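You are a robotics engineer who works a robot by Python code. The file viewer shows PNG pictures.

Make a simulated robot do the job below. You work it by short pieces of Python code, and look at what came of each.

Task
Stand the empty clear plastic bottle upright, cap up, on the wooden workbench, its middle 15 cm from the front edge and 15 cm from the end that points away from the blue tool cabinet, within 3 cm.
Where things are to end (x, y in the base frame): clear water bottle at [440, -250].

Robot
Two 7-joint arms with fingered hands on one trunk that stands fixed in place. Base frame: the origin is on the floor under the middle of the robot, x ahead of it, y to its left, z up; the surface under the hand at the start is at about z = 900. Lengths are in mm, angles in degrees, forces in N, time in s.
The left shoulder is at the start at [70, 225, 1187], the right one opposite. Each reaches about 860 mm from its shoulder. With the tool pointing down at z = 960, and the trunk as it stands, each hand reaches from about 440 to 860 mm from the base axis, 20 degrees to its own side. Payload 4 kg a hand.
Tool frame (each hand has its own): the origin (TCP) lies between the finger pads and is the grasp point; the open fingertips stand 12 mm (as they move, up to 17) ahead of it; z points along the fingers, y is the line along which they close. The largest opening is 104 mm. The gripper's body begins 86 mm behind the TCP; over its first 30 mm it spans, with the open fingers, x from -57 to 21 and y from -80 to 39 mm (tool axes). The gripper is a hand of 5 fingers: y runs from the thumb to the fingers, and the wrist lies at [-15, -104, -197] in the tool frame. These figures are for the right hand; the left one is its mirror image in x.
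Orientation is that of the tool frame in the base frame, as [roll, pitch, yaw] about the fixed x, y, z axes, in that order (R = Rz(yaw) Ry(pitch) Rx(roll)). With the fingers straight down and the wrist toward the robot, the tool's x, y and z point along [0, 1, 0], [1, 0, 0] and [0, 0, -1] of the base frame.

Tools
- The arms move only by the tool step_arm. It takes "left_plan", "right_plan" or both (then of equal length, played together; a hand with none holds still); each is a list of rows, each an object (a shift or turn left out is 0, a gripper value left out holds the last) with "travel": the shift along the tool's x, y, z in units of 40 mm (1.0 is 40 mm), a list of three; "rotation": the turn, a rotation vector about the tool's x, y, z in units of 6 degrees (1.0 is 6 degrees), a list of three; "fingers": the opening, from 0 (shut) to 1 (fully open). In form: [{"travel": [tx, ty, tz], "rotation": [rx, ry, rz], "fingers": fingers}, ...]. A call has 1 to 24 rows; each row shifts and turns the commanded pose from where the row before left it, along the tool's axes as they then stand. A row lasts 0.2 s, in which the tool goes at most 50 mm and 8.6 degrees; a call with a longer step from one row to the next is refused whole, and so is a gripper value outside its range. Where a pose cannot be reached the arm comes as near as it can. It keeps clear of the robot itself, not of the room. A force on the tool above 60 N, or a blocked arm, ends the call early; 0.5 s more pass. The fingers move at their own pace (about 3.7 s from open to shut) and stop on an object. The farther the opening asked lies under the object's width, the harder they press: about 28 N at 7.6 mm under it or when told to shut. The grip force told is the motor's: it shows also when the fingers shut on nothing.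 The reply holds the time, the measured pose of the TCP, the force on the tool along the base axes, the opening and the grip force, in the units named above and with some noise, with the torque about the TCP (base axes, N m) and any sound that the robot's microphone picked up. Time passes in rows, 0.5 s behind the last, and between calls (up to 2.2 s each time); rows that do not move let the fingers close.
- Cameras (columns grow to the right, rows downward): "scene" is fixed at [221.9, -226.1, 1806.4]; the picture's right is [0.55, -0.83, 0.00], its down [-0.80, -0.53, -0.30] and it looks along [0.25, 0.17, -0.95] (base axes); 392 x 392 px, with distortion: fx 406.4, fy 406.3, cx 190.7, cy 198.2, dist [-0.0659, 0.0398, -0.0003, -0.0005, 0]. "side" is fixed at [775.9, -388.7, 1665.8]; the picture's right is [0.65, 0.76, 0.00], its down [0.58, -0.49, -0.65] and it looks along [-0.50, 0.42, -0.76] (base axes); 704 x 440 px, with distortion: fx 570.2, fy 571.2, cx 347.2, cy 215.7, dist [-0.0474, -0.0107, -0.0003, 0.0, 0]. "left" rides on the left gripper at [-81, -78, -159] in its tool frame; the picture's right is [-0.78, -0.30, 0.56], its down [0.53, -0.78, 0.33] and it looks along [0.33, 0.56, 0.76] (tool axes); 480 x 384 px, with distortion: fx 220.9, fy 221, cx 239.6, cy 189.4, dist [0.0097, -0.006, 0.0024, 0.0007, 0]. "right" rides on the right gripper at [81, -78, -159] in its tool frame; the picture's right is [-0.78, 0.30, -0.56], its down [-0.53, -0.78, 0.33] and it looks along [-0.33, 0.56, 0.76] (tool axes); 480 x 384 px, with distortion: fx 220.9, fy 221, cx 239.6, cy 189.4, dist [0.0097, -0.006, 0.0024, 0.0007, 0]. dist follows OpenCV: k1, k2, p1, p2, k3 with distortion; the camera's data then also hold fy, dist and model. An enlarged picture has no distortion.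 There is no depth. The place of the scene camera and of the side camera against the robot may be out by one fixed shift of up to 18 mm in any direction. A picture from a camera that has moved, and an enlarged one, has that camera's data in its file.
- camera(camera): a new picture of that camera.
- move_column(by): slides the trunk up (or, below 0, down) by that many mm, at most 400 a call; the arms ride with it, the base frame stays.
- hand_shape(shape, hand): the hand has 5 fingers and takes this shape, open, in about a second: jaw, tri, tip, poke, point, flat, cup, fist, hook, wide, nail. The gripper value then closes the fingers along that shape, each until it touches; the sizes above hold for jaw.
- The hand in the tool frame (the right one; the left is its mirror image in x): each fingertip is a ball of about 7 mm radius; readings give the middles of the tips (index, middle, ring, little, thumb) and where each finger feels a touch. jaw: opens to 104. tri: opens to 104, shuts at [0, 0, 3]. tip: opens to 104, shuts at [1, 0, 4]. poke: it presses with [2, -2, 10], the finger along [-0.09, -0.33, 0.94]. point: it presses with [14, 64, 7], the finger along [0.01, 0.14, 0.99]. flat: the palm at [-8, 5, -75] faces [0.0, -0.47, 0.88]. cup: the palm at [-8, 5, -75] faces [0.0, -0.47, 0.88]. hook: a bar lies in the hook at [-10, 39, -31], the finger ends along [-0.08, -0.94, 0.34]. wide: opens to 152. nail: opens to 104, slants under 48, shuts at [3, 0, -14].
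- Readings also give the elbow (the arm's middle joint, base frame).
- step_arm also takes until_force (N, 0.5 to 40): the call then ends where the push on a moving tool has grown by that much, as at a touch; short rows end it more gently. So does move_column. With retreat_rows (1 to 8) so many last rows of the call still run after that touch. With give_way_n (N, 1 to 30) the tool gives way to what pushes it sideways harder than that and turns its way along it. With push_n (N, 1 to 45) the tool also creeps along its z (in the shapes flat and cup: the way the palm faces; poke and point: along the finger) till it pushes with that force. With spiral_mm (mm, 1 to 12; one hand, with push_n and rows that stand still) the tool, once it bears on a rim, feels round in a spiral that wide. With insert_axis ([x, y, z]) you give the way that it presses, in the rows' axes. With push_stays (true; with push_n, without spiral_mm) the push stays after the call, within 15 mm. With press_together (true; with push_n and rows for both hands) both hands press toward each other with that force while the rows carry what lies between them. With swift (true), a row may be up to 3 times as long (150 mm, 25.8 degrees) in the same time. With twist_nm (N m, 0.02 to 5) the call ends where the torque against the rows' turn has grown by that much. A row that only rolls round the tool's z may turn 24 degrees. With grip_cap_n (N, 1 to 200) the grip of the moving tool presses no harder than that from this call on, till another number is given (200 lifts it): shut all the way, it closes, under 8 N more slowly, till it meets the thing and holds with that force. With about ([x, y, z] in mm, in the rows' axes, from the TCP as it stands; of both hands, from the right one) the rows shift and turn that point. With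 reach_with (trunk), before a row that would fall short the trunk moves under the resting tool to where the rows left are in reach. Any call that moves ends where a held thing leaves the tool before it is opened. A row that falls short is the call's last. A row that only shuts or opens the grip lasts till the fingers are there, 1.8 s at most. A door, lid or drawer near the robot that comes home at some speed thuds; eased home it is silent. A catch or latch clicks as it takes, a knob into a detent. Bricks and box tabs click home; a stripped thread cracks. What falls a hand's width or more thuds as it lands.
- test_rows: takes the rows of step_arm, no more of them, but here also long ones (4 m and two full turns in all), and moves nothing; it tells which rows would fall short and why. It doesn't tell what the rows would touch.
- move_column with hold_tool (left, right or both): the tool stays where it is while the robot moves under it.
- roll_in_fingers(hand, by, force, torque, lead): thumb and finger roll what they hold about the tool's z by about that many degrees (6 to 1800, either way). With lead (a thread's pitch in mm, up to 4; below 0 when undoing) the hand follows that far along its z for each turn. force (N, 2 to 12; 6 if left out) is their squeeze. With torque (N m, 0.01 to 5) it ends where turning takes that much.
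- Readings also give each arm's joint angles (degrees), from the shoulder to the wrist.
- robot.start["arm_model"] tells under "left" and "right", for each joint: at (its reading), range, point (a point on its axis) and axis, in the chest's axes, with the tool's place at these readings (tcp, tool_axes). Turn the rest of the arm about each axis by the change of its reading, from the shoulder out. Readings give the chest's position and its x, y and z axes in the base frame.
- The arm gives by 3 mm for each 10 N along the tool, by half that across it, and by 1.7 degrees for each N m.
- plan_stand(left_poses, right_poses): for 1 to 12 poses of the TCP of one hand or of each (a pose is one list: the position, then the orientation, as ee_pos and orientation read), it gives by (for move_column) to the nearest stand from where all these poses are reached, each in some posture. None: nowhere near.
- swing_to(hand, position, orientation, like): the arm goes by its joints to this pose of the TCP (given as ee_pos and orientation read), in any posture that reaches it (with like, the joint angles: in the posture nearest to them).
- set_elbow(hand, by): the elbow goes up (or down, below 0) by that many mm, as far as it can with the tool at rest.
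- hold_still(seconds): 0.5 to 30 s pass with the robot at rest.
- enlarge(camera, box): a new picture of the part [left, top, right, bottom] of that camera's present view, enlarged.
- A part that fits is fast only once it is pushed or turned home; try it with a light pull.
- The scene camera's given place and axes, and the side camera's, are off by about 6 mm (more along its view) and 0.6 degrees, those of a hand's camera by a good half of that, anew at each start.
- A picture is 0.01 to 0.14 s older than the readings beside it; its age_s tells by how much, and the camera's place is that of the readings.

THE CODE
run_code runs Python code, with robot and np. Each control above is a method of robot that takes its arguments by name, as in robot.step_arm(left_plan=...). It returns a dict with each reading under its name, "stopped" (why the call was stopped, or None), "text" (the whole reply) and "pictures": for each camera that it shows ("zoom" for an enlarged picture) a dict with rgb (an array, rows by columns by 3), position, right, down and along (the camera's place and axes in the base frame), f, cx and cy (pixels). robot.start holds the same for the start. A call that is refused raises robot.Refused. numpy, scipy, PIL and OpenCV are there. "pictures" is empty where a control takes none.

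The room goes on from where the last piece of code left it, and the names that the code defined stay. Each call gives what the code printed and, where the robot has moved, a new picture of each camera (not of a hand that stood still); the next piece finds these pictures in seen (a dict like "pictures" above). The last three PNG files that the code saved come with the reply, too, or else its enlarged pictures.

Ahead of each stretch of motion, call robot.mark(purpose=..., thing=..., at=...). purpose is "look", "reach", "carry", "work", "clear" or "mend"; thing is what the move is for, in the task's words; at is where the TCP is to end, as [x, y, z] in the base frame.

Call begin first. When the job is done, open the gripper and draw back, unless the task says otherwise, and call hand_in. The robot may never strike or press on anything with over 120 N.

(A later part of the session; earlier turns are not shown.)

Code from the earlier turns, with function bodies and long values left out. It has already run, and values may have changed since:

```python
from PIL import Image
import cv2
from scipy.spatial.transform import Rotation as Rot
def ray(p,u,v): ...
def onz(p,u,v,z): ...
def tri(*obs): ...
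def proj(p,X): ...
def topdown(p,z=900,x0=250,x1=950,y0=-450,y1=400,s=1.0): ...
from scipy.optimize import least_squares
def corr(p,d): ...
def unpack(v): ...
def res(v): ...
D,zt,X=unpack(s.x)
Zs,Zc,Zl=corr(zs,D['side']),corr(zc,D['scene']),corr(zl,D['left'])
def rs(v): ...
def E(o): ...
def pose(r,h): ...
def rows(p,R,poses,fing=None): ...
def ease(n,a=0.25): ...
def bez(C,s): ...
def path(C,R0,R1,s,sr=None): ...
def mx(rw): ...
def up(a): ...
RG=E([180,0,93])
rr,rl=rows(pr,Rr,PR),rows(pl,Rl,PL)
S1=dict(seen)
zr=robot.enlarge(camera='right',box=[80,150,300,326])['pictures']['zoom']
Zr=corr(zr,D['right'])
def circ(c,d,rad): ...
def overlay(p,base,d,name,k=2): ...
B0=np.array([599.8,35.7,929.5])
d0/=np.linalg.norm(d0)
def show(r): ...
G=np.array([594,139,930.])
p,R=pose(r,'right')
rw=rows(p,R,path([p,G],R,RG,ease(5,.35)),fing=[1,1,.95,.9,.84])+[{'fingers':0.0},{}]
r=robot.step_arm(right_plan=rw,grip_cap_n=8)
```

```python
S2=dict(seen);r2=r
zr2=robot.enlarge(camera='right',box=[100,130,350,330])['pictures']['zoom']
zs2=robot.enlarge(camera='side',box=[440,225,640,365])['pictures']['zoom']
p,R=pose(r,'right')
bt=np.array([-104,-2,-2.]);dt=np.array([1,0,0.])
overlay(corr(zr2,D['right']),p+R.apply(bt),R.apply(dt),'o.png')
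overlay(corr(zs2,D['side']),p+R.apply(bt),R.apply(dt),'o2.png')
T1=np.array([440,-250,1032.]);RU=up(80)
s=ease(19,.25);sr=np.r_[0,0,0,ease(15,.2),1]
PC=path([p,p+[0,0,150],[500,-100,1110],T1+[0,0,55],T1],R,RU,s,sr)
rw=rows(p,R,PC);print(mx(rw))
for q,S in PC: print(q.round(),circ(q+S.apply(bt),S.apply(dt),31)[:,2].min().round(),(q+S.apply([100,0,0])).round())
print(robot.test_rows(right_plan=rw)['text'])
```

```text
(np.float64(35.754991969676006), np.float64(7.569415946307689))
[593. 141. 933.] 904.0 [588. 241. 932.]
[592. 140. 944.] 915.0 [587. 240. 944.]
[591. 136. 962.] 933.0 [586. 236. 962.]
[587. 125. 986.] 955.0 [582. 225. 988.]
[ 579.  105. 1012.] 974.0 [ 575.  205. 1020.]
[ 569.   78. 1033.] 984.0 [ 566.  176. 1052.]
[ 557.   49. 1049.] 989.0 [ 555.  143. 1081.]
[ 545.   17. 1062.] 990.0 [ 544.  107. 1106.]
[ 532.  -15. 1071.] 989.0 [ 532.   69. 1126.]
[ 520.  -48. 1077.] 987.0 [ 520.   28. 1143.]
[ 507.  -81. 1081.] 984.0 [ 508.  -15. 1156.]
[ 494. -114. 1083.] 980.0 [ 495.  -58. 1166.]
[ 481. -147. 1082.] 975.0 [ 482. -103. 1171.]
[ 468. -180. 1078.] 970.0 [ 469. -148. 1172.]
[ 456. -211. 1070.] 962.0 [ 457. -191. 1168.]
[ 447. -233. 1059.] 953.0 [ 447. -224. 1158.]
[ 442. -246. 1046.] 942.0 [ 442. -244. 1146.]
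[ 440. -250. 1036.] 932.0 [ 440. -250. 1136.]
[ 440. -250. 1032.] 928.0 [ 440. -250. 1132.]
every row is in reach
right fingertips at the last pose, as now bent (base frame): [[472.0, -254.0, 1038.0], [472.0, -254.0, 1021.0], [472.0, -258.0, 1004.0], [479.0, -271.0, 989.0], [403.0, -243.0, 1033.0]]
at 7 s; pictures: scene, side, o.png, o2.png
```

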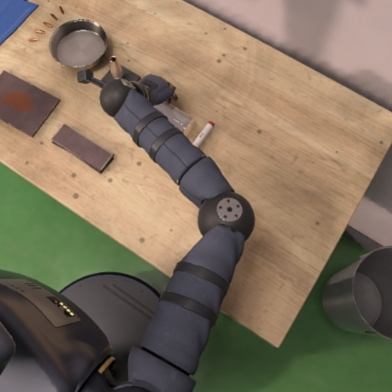

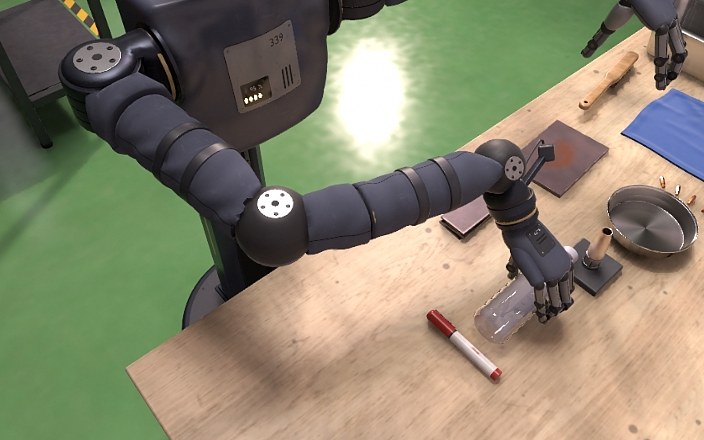

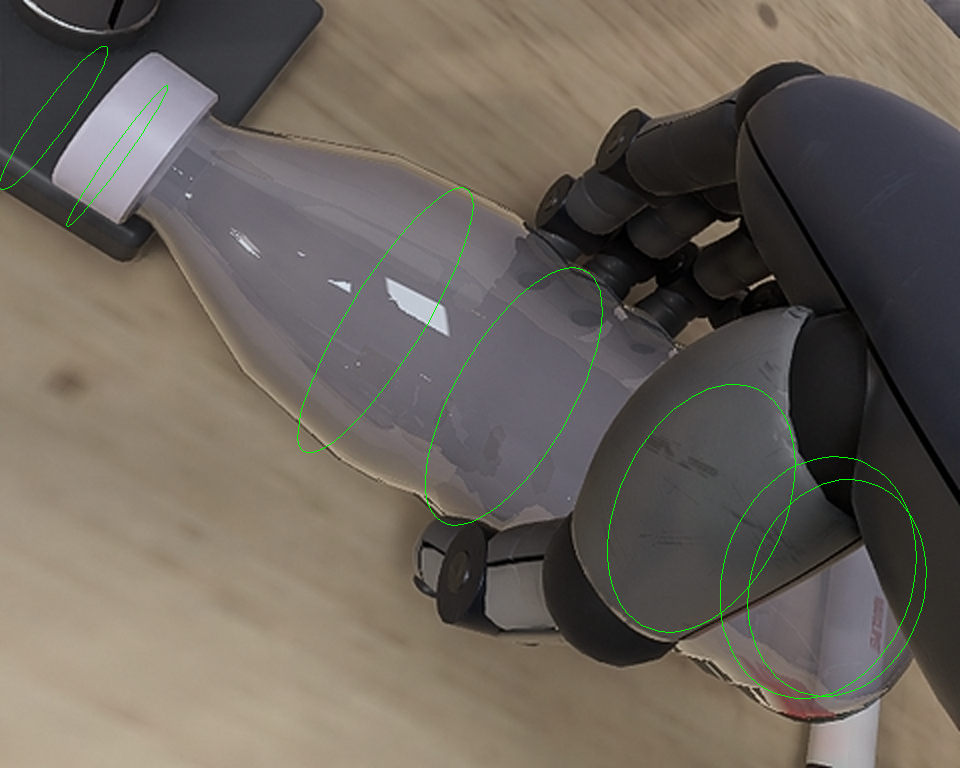

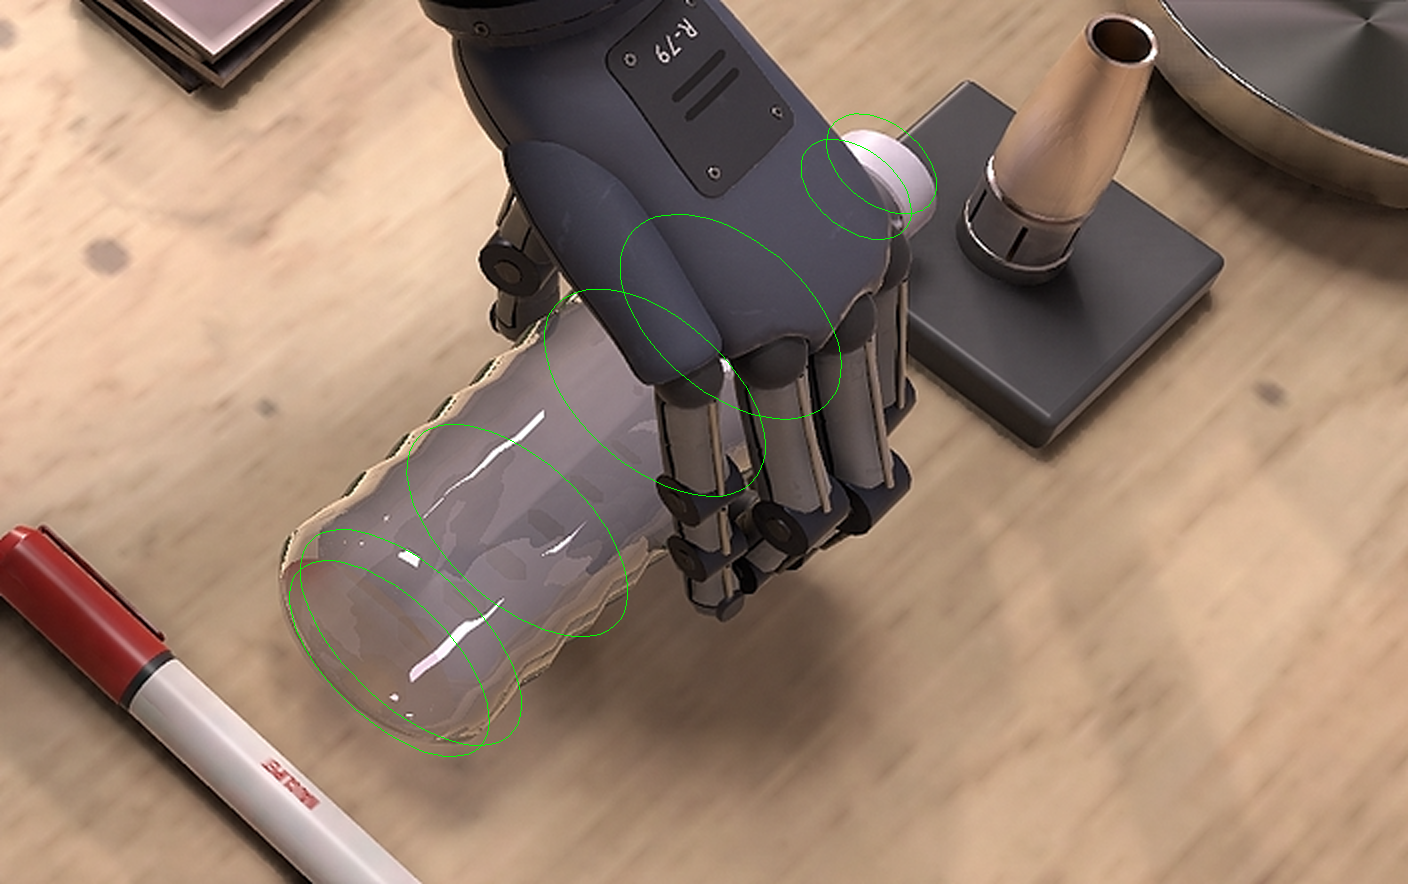

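```python
Zr2,Zs2=corr(zr2,D['right']),corr(zs2,D['side'])
def fit(sil,p,R):
    def rs(v):
        a=p+R.apply([-100,v[0],v[1]]);b=p+R.apply([100,v[2],v[3]]);d=(b-a)/np.linalg.norm(b-a);out=[]
        for c,kind,pts in sil:
            for u,w in pts:
                o,rr_=ray(c,u/2-.25,w/2-.25);n=np.cross(rr_,d);n/=np.linalg.norm(n);out.append(abs((a-o)@n)-v[4+kind])
        return out
    f=least_squares(rs,[-6,-2,2,-2,31,15]);print(f.x.round(1),np.round(f.fun,1));return f.x
v=fit([(Zr2,1,[(157,52),(216,98),(53,176),(119,222)]),(Zr2,0,[(520,218),(665,335),(372,479),(418,497),(700,668),(762,707)]),
(Zs2,0,[(295,528),(372,462),(450,388),(530,335),(510,705),(590,628),(650,565)]),(Zs2,1,[(929,218)])],p,R)
dt=np.array([200,v[2]-v[0],v[3]-v[1]]);dt/=np.linalg.norm(dt);print(dt)
dt=np.array([1,np.clip(dt[1],0.03,0.06),np.clip(dt[2],-.015,.015)]);dt/=np.linalg.norm(dt)
def level(S,dt):
    w=S.apply(dt);ax=np.cross(w,[0,0,1]);return Rot.from_rotvec(ax/np.linalg.norm(ax)*np.arccos(w[2]))*S
RU=level(up(80),dt);T1=np.array([440,-250,1030.])-RU.apply([0,-2,-2])
rw=rows(p,R,path([p,p+[0,0,150],[500,-100,1110],T1+[0,0,55],T1],R,RU,s,sr));print(mx(rw))
t=robot.test_rows(right_plan=rw)['text'];print(t)
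if t.startswith('every'):
    robot.mark(purpose='carry',thing='clear plastic bottle',at=[float(T1[0]),float(T1[1]),1004])
    r=robot.step_arm(right_plan=rw);show(r)
```

```text
[-7.1 -1.9  2.3 -4.8 30.3 14.3] [ 0.3 -0.3 -0.2  0.4  0.4 -0.8  0.5 -1.  -0.3  0.2  0.4  0.3  1.4 -1.5
  0.8  0.4 -0.7 -0.2]
[ 0.99880801  0.04667226 -0.0142918 ]
(np.float64(35.61073184571367), np.float64(7.4794397363434495))
every row is in reach
right fingertips at the last pose, as now bent (base frame): [[475.0, -252.0, 1037.0], [475.0, -252.0, 1020.0], [475.0, -257.0, 1003.0], [484.0, -271.0, 989.0], [406.0, -241.0, 1029.0]]
time: 12.2
right_ee_pos: [442.5, -250.5, 1029.9]
right_orientation: [99.4, -87.4, 160.3]
right_force: [0.1, -0.1, 0.5]
right_torque: [0.02, 0.0, 0.0]
right_finger_gap: 54.0
right_grasp_force: 8.2
right_shape: jaw
right_fingertips: [[6.2, 33.4, 4.0], [-12.2, 32.9, 4.4], [-27.8, 33.4, 0.0], [-42.9, 43.8, -11.7], [0.3, -36.9, 3.2]]
right_touch: [[5.8, 28.1, 3.4], [-10.8, 27.1, 3.1], [-27.6, 27.2, 0.3], -, [0.7, -31.4, 1.5]]
right_joint angles: [54.3, 91.9, -90.7, 120.1, 54.2, 33.9, 101.8]
right_elbow: [80.1, -552.2, 1174.8]
right joints allow a turn about the tool's z of: [10.0, -310.0]
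trunk travel left (down, up): [-682.0, 258.0]
chest position: [-0.1, -0.4, 1183.4]
chest axes: [[1.0, 0.0, -0.0001], [0.0, 1.0, 0.0001], [0.0001, -0.0001, 1.0]]
at 12 s; pictures: scene, right, side
```

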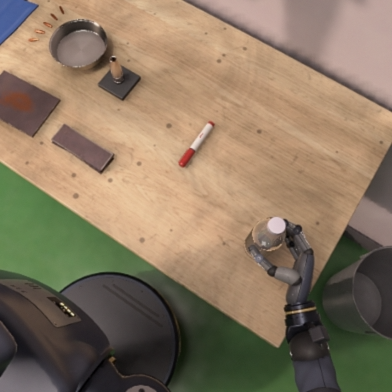

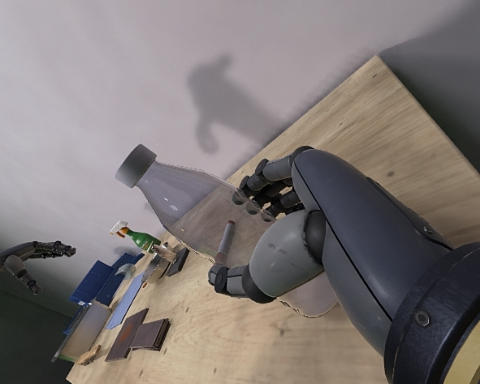

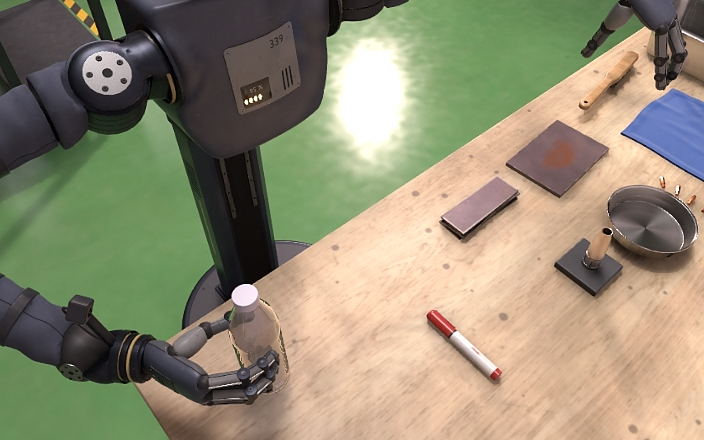

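```python
p,R=pose(r,'right')
Zr3=corr(robot.enlarge(camera='right',box=[100,130,350,330])['pictures']['zoom'],D['right'])
Zs3=corr(robot.enlarge(camera='side',box=[160,275,360,410])['pictures']['zoom'],D['side'])
Zc3=corr(robot.enlarge(camera='scene',box=[230,200,320,290])['pictures']['zoom'],D['scene'])
def overlay(p,base,d,name,k=2):
    im=cv2.resize(p['rgb'],None,fx=k,fy=k,interpolation=cv2.INTER_CUBIC)
    for h,rad in((0,28),(8,31),(70,31),(135,31),(190,15),(202,15)):
        uv=(proj(p,circ(base+d*h,d,rad))+.5)*k-.5
        cv2.polylines(im,[np.round(uv).astype(np.int32)],False,(0,255,0),1)
    Image.fromarray(im).save(name)
b=p+R.apply([0,-2,-3])-[0,0,104];print(b,R.apply(dt))
for n,z in(('a',Zr3),('b',Zs3),('c',Zc3)):overlay(z,b,np.array([0,0,1.]),n+'.png')
```

```text
[ 439.99726073 -253.09456537  925.83271914] [ 6.09198941e-04 -7.08970891e-03  9.99974682e-01]
at 12 s; pictures: a.png, b.png, c.png
```

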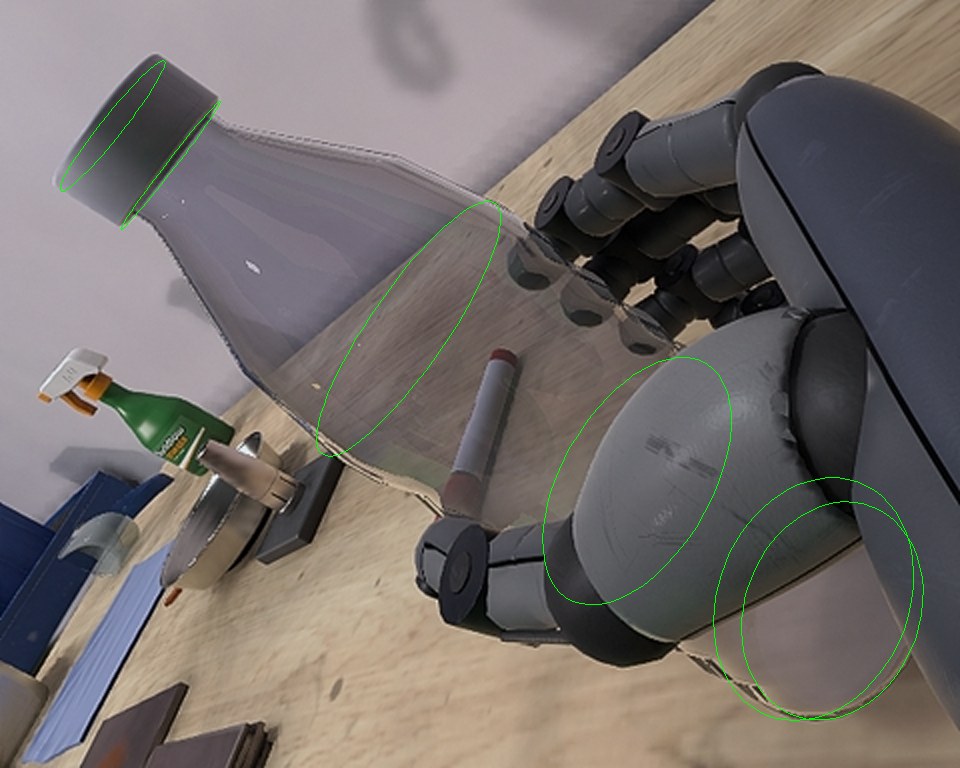

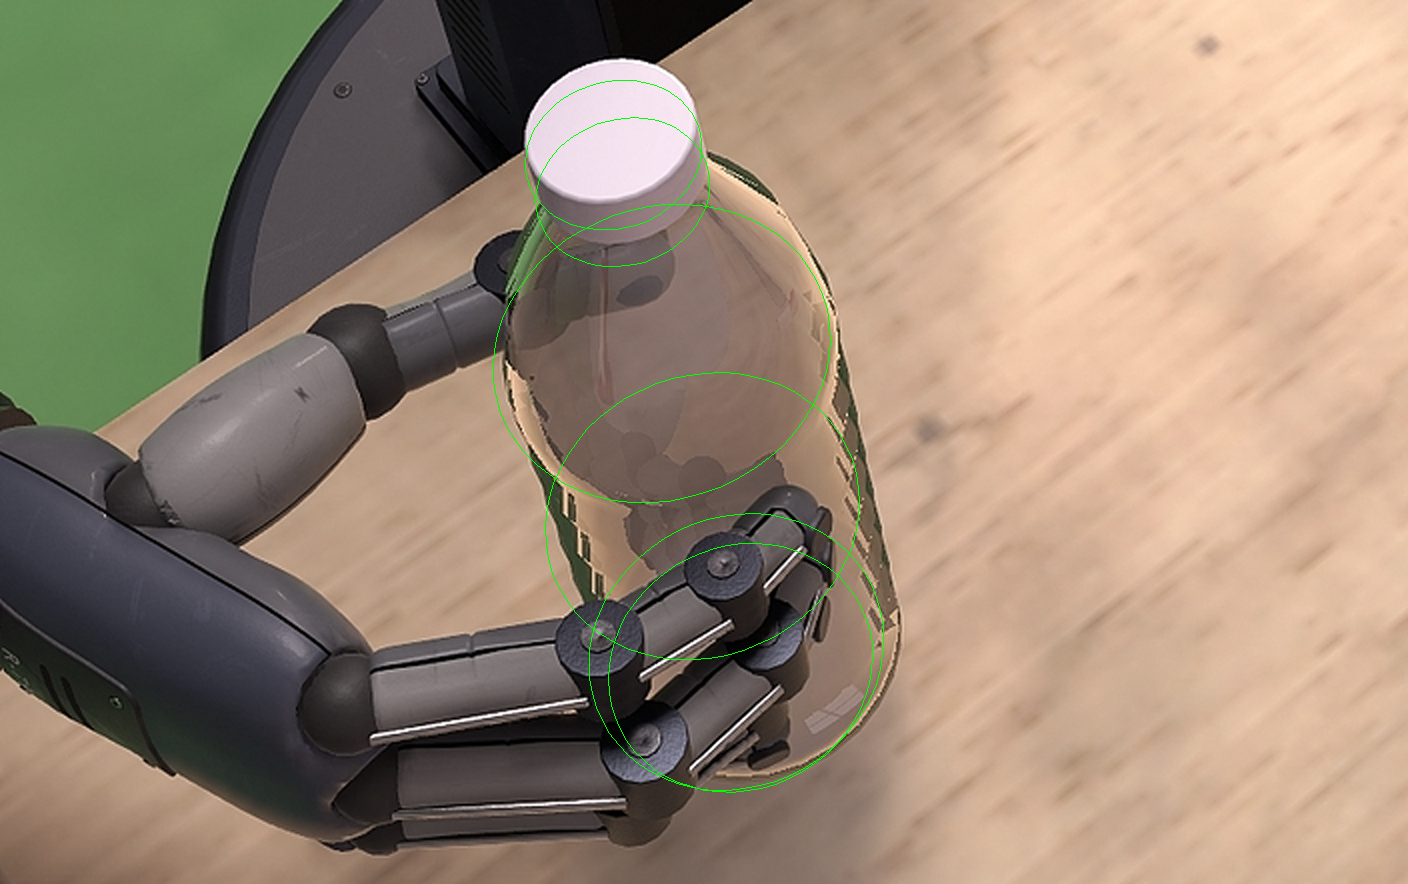

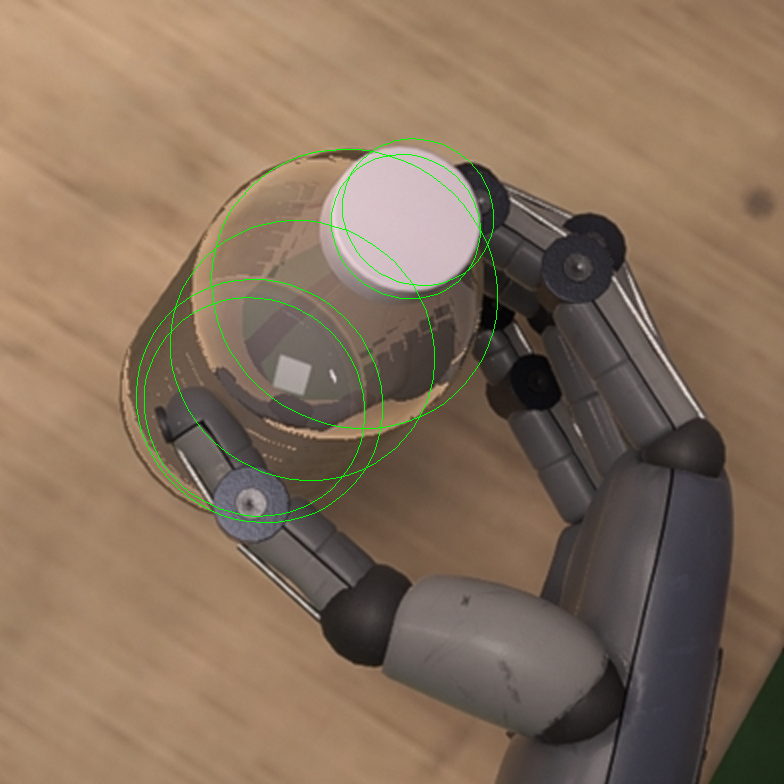

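```python
R1=level(R,dt)
dz=np.cumsum([5,5,5,4,3,2.5,2.5,2.5,2.5,2.5])
rw=rows(p,R,[(p+[0,min(1,z/15)*1.5,-z],R1) for z in dz])
robot.mark(purpose='carry',thing='clear plastic bottle',at=[442,-249,1004])
r=robot.step_arm(right_plan=rw,until_force=2.0);show(r)
```

```text
time: 14.2
right_ee_pos: [442.7, -249.4, 1007.1]
right_orientation: [104.0, -86.9, 155.8]
right_force: [-0.3, -0.2, 0.4]
right_torque: [0.0, -0.04, 0.02]
right_finger_gap: 53.6
right_grasp_force: 8.4
right_shape: jaw
right_fingertips: [[6.2, 33.4, 4.0], [-12.2, 32.9, 4.4], [-27.8, 33.4, 0.0], [-42.9, 43.8, -11.7], [1.0, -36.4, 2.9]]
right_touch: [[6.3, 28.1, 3.6], [-11.1, 28.6, 3.1], [-27.2, 26.4, 0.3], -, [1.2, -30.5, 2.0]]
right_joint angles: [52.3, 89.4, -91.9, 117.8, 55.2, 36.1, 98.2]
right_elbow: [88.3, -556.7, 1169.9]
right joints allow a turn about the tool's z of: [20.0, -310.0]
trunk travel left (down, up): [-679.0, 261.0]
chest position: [-0.1, -0.2, 1183.4]
chest axes: [[1.0, 0.0, -0.0001], [0.0, 1.0, -0.0001], [0.0001, 0.0001, 1.0]]
stopped in row 7 (right hand): the force on the tool changed by as much as was asked; the commanded pose now lies on the row's line, as far along as the tool got
at 14 s; pictures: scene, right, side
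```

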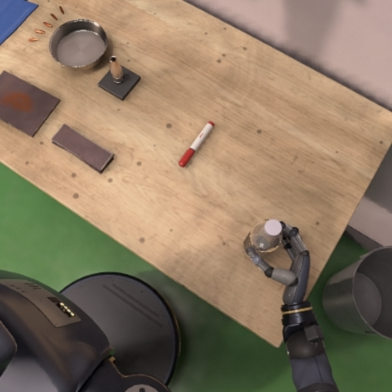

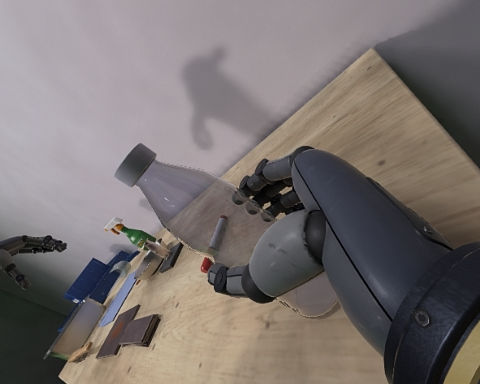

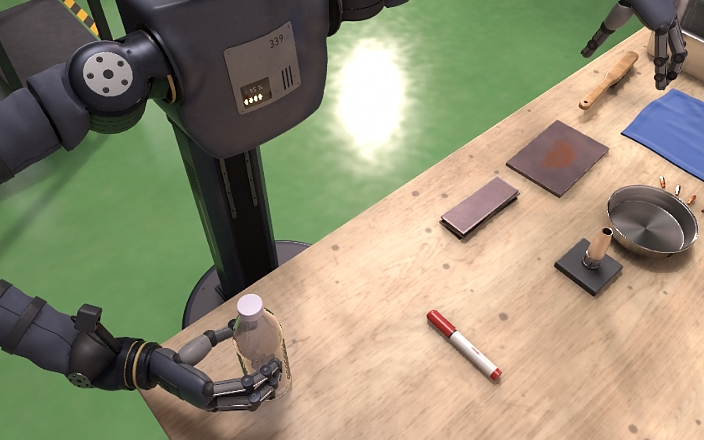

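```python
p,R=pose(r,'right')
back=R.apply([0,0,-1]);back[2]=0;back/=np.linalg.norm(back)
END=p+back*125+[0,0,70]
robot.mark(purpose='clear',thing='clear plastic bottle',at=END.round().tolist())
r=robot.step_arm(right_plan=[{'fingers':1.0}]);show(r)
```

```text
time: 15.5
right_ee_pos: [442.6, -249.5, 1007.0]
right_orientation: [104.5, -87.0, 155.3]
right_force: [0.4, -0.5, -0.9]
right_mean force: [0.21, 0.08, 0.3]
right_torque: [-0.02, 0.0, -0.03]
right_finger_gap: 98.4
right_grasp_force: 0.1
right_shape: jaw
right_fingertips: [[6.3, 57.7, 3.0], [-11.2, 58.9, 4.2], [-28.2, 58.5, 0.9], [-43.1, 58.2, -18.6], [-0.5, -59.9, 2.2]]
right_joint angles: [52.3, 89.4, -92.0, 117.8, 55.2, 36.1, 98.2]
right_elbow: [87.0, -555.1, 1169.2]
right joints allow a turn about the tool's z of: [20.0, -310.0]
trunk travel left (down, up): [-679.0, 261.0]
chest position: [-0.1, -0.3, 1183.4]
chest axes: [[1.0, 0.0, -0.0001], [0.0, 1.0, 0.0], [0.0001, 0.0, 1.0]]
at 16 s; pictures: scene, right, side
```

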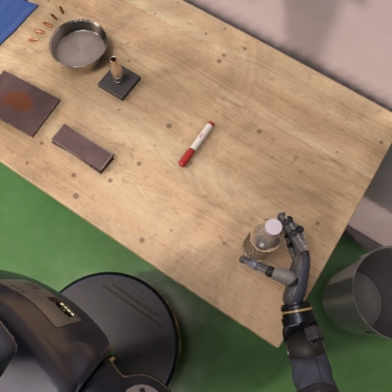

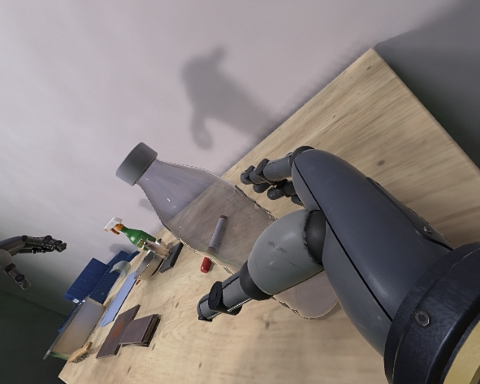

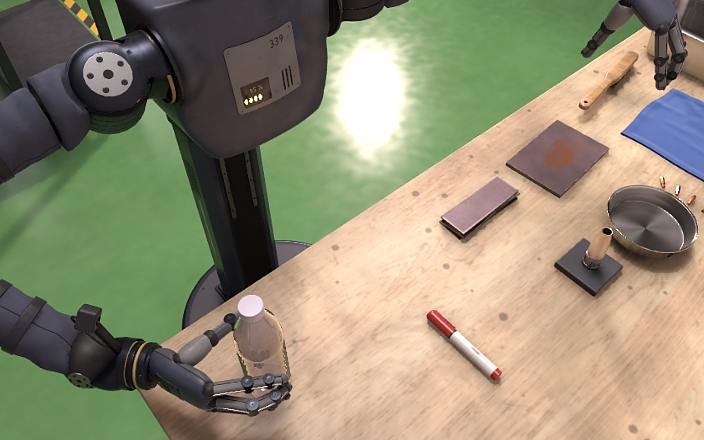

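```python
p,R=pose(r,'right')
rw=rows(p,R,path([p,p+back*75+[0,0,10],END],R,R,ease(7,.35)))
t=robot.test_rows(right_plan=rw)['text'];print(t,mx(rw))
if t.startswith('every'):
    r=robot.step_arm(right_plan=rw);show(r)
    Zs4=corr(robot.enlarge(camera='side',box=[110,275,360,435])['pictures']['zoom'],D['side'])
    Zc4=corr(robot.enlarge(camera='scene',box=[200,200,360,360])['pictures']['zoom'],D['scene'])
    for n,z in(('b',Zs4),('c',Zc4)):overlay(z,np.array([440,-250,900.]),np.array([0,0,1.]),n+'.png')
```

```text
every row is in reach
right fingertips at the last pose, as now bent (base frame): [[476.0, -378.0, 1086.0], [479.0, -378.0, 1070.0], [479.0, -382.0, 1053.0], [475.0, -401.0, 1038.0], [361.0, -359.0, 1075.0]] (np.float64(31.64981408589854), np.float64(3.1805546814635176e-15))
time: 17.3
right_ee_pos: [419.0, -370.9, 1077.2]
right_orientation: [107.3, -87.1, 152.6]
right_force: [0.7, 0.1, -0.5]
right_torque: [0.04, 0.0, 0.01]
right_finger_gap: 98.0
right_grasp_force: 0.1
right_shape: jaw
right_fingertips: [[6.2, 57.6, 2.5], [-11.2, 58.9, 4.2], [-28.2, 60.4, 0.9], [-43.1, 58.2, -18.6], [-0.5, -59.9, 2.2]]
right_joint angles: [50.6, 104.9, -82.9, 108.9, 34.7, 49.2, 130.5]
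right_elbow: [21.5, -551.6, 1229.5]
right joints allow a turn about the tool's z of: [30.0, -120.0]
trunk travel left (down, up): [-679.0, 261.0]
chest position: [-0.1, -0.3, 1183.4]
chest axes: [[1.0, 0.0, -0.0001], [0.0, 1.0, 0.0], [0.0001, 0.0, 1.0]]
at 17 s; pictures: scene, right, side, b.png, c.png
```

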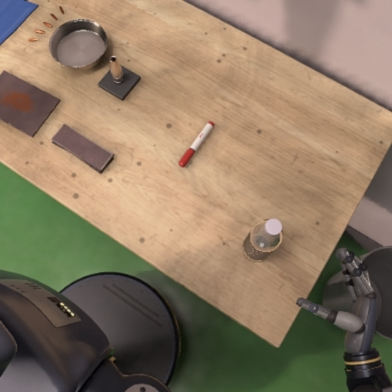

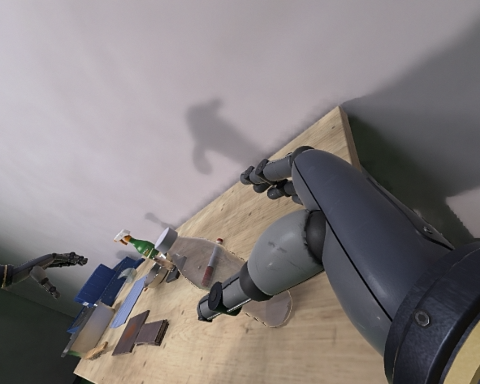

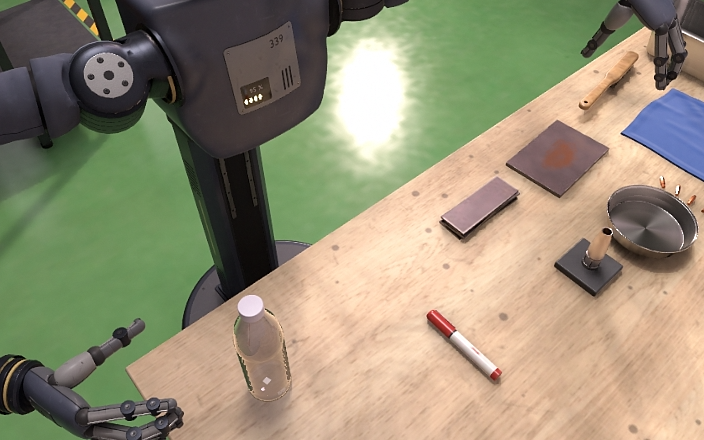

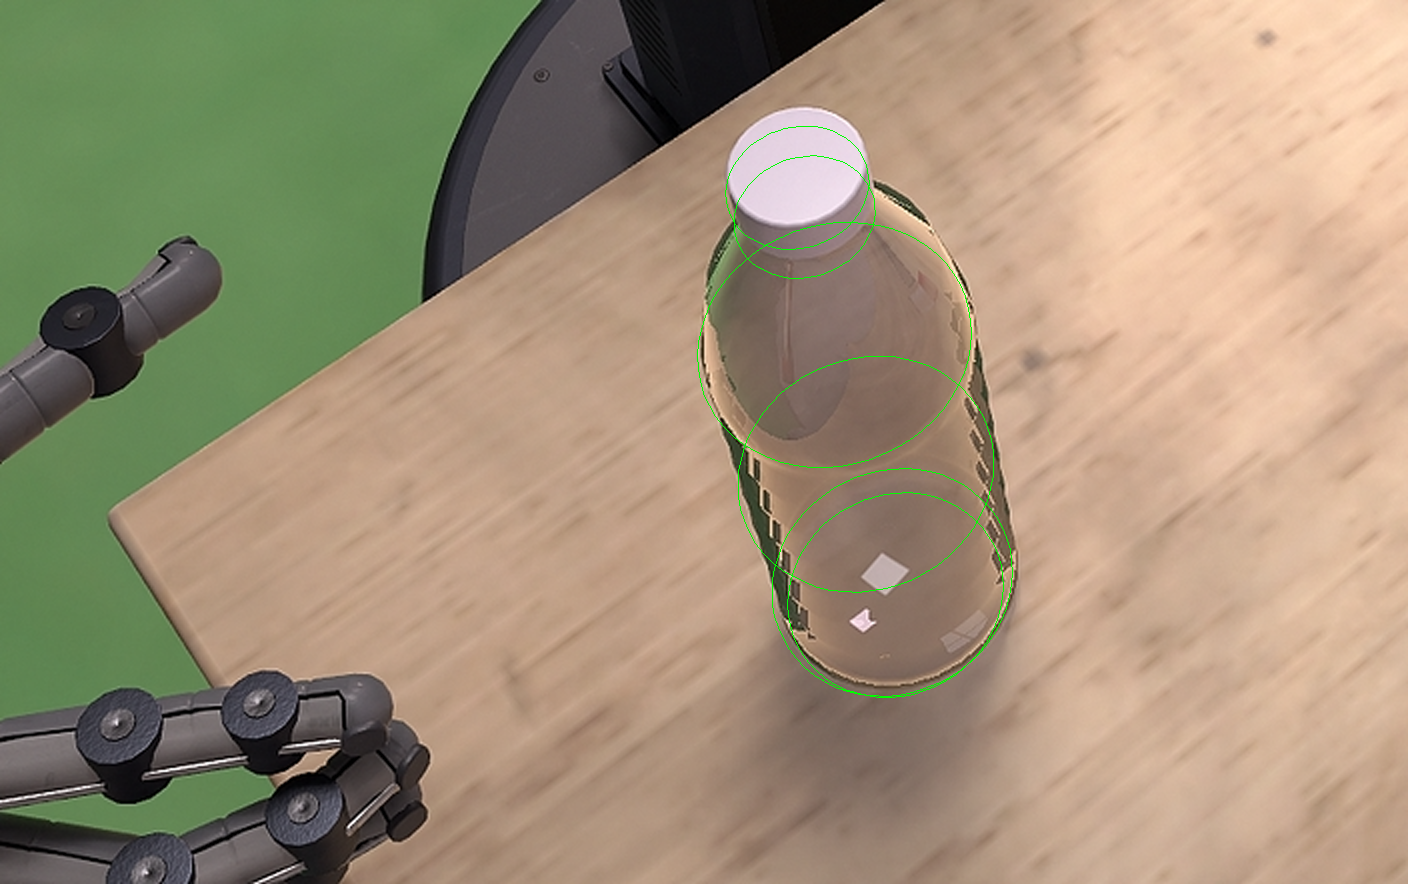

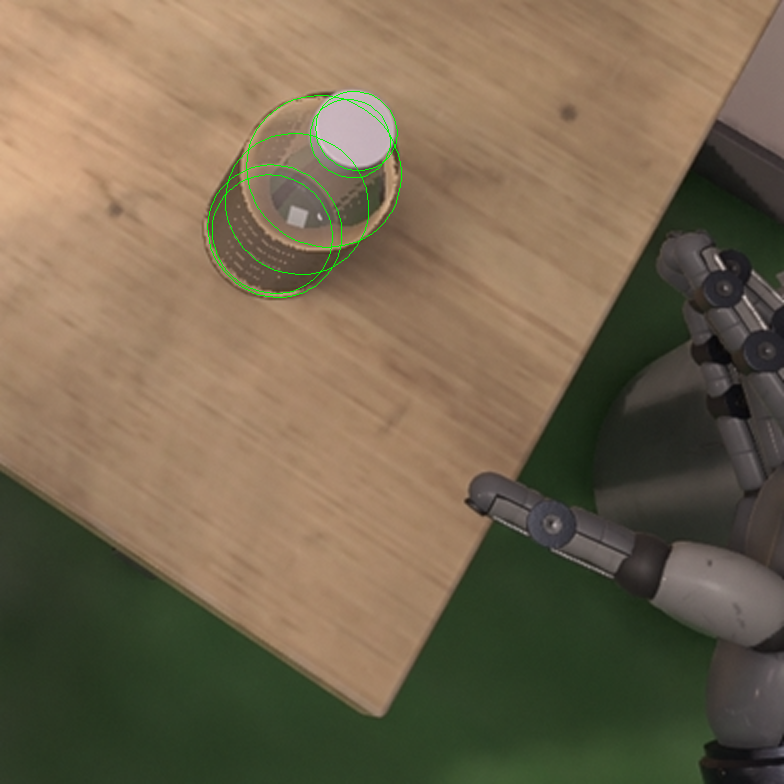

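```python
c,e=tri((Zs4,797/2,167/2),(Zc4,356/2,129/2));k,e2=tri((Zs4,108/2,514/2),(Zc4,383/2,715/2))
print('cap',c,e,'corner',k,e2,'from front edge, from end',(c-k)[:2])
```

```text
cap [ 438.9 -249.2 1106.9] [0.6, 0.6] corner [ 284.9 -397.5  897.7] [1.3, 1.3] from front edge, from end [154.  148.3]
at 17 s; pictures: none, as the robot has not moved
```

Request:
hand_in()

```text
Handed in.
```

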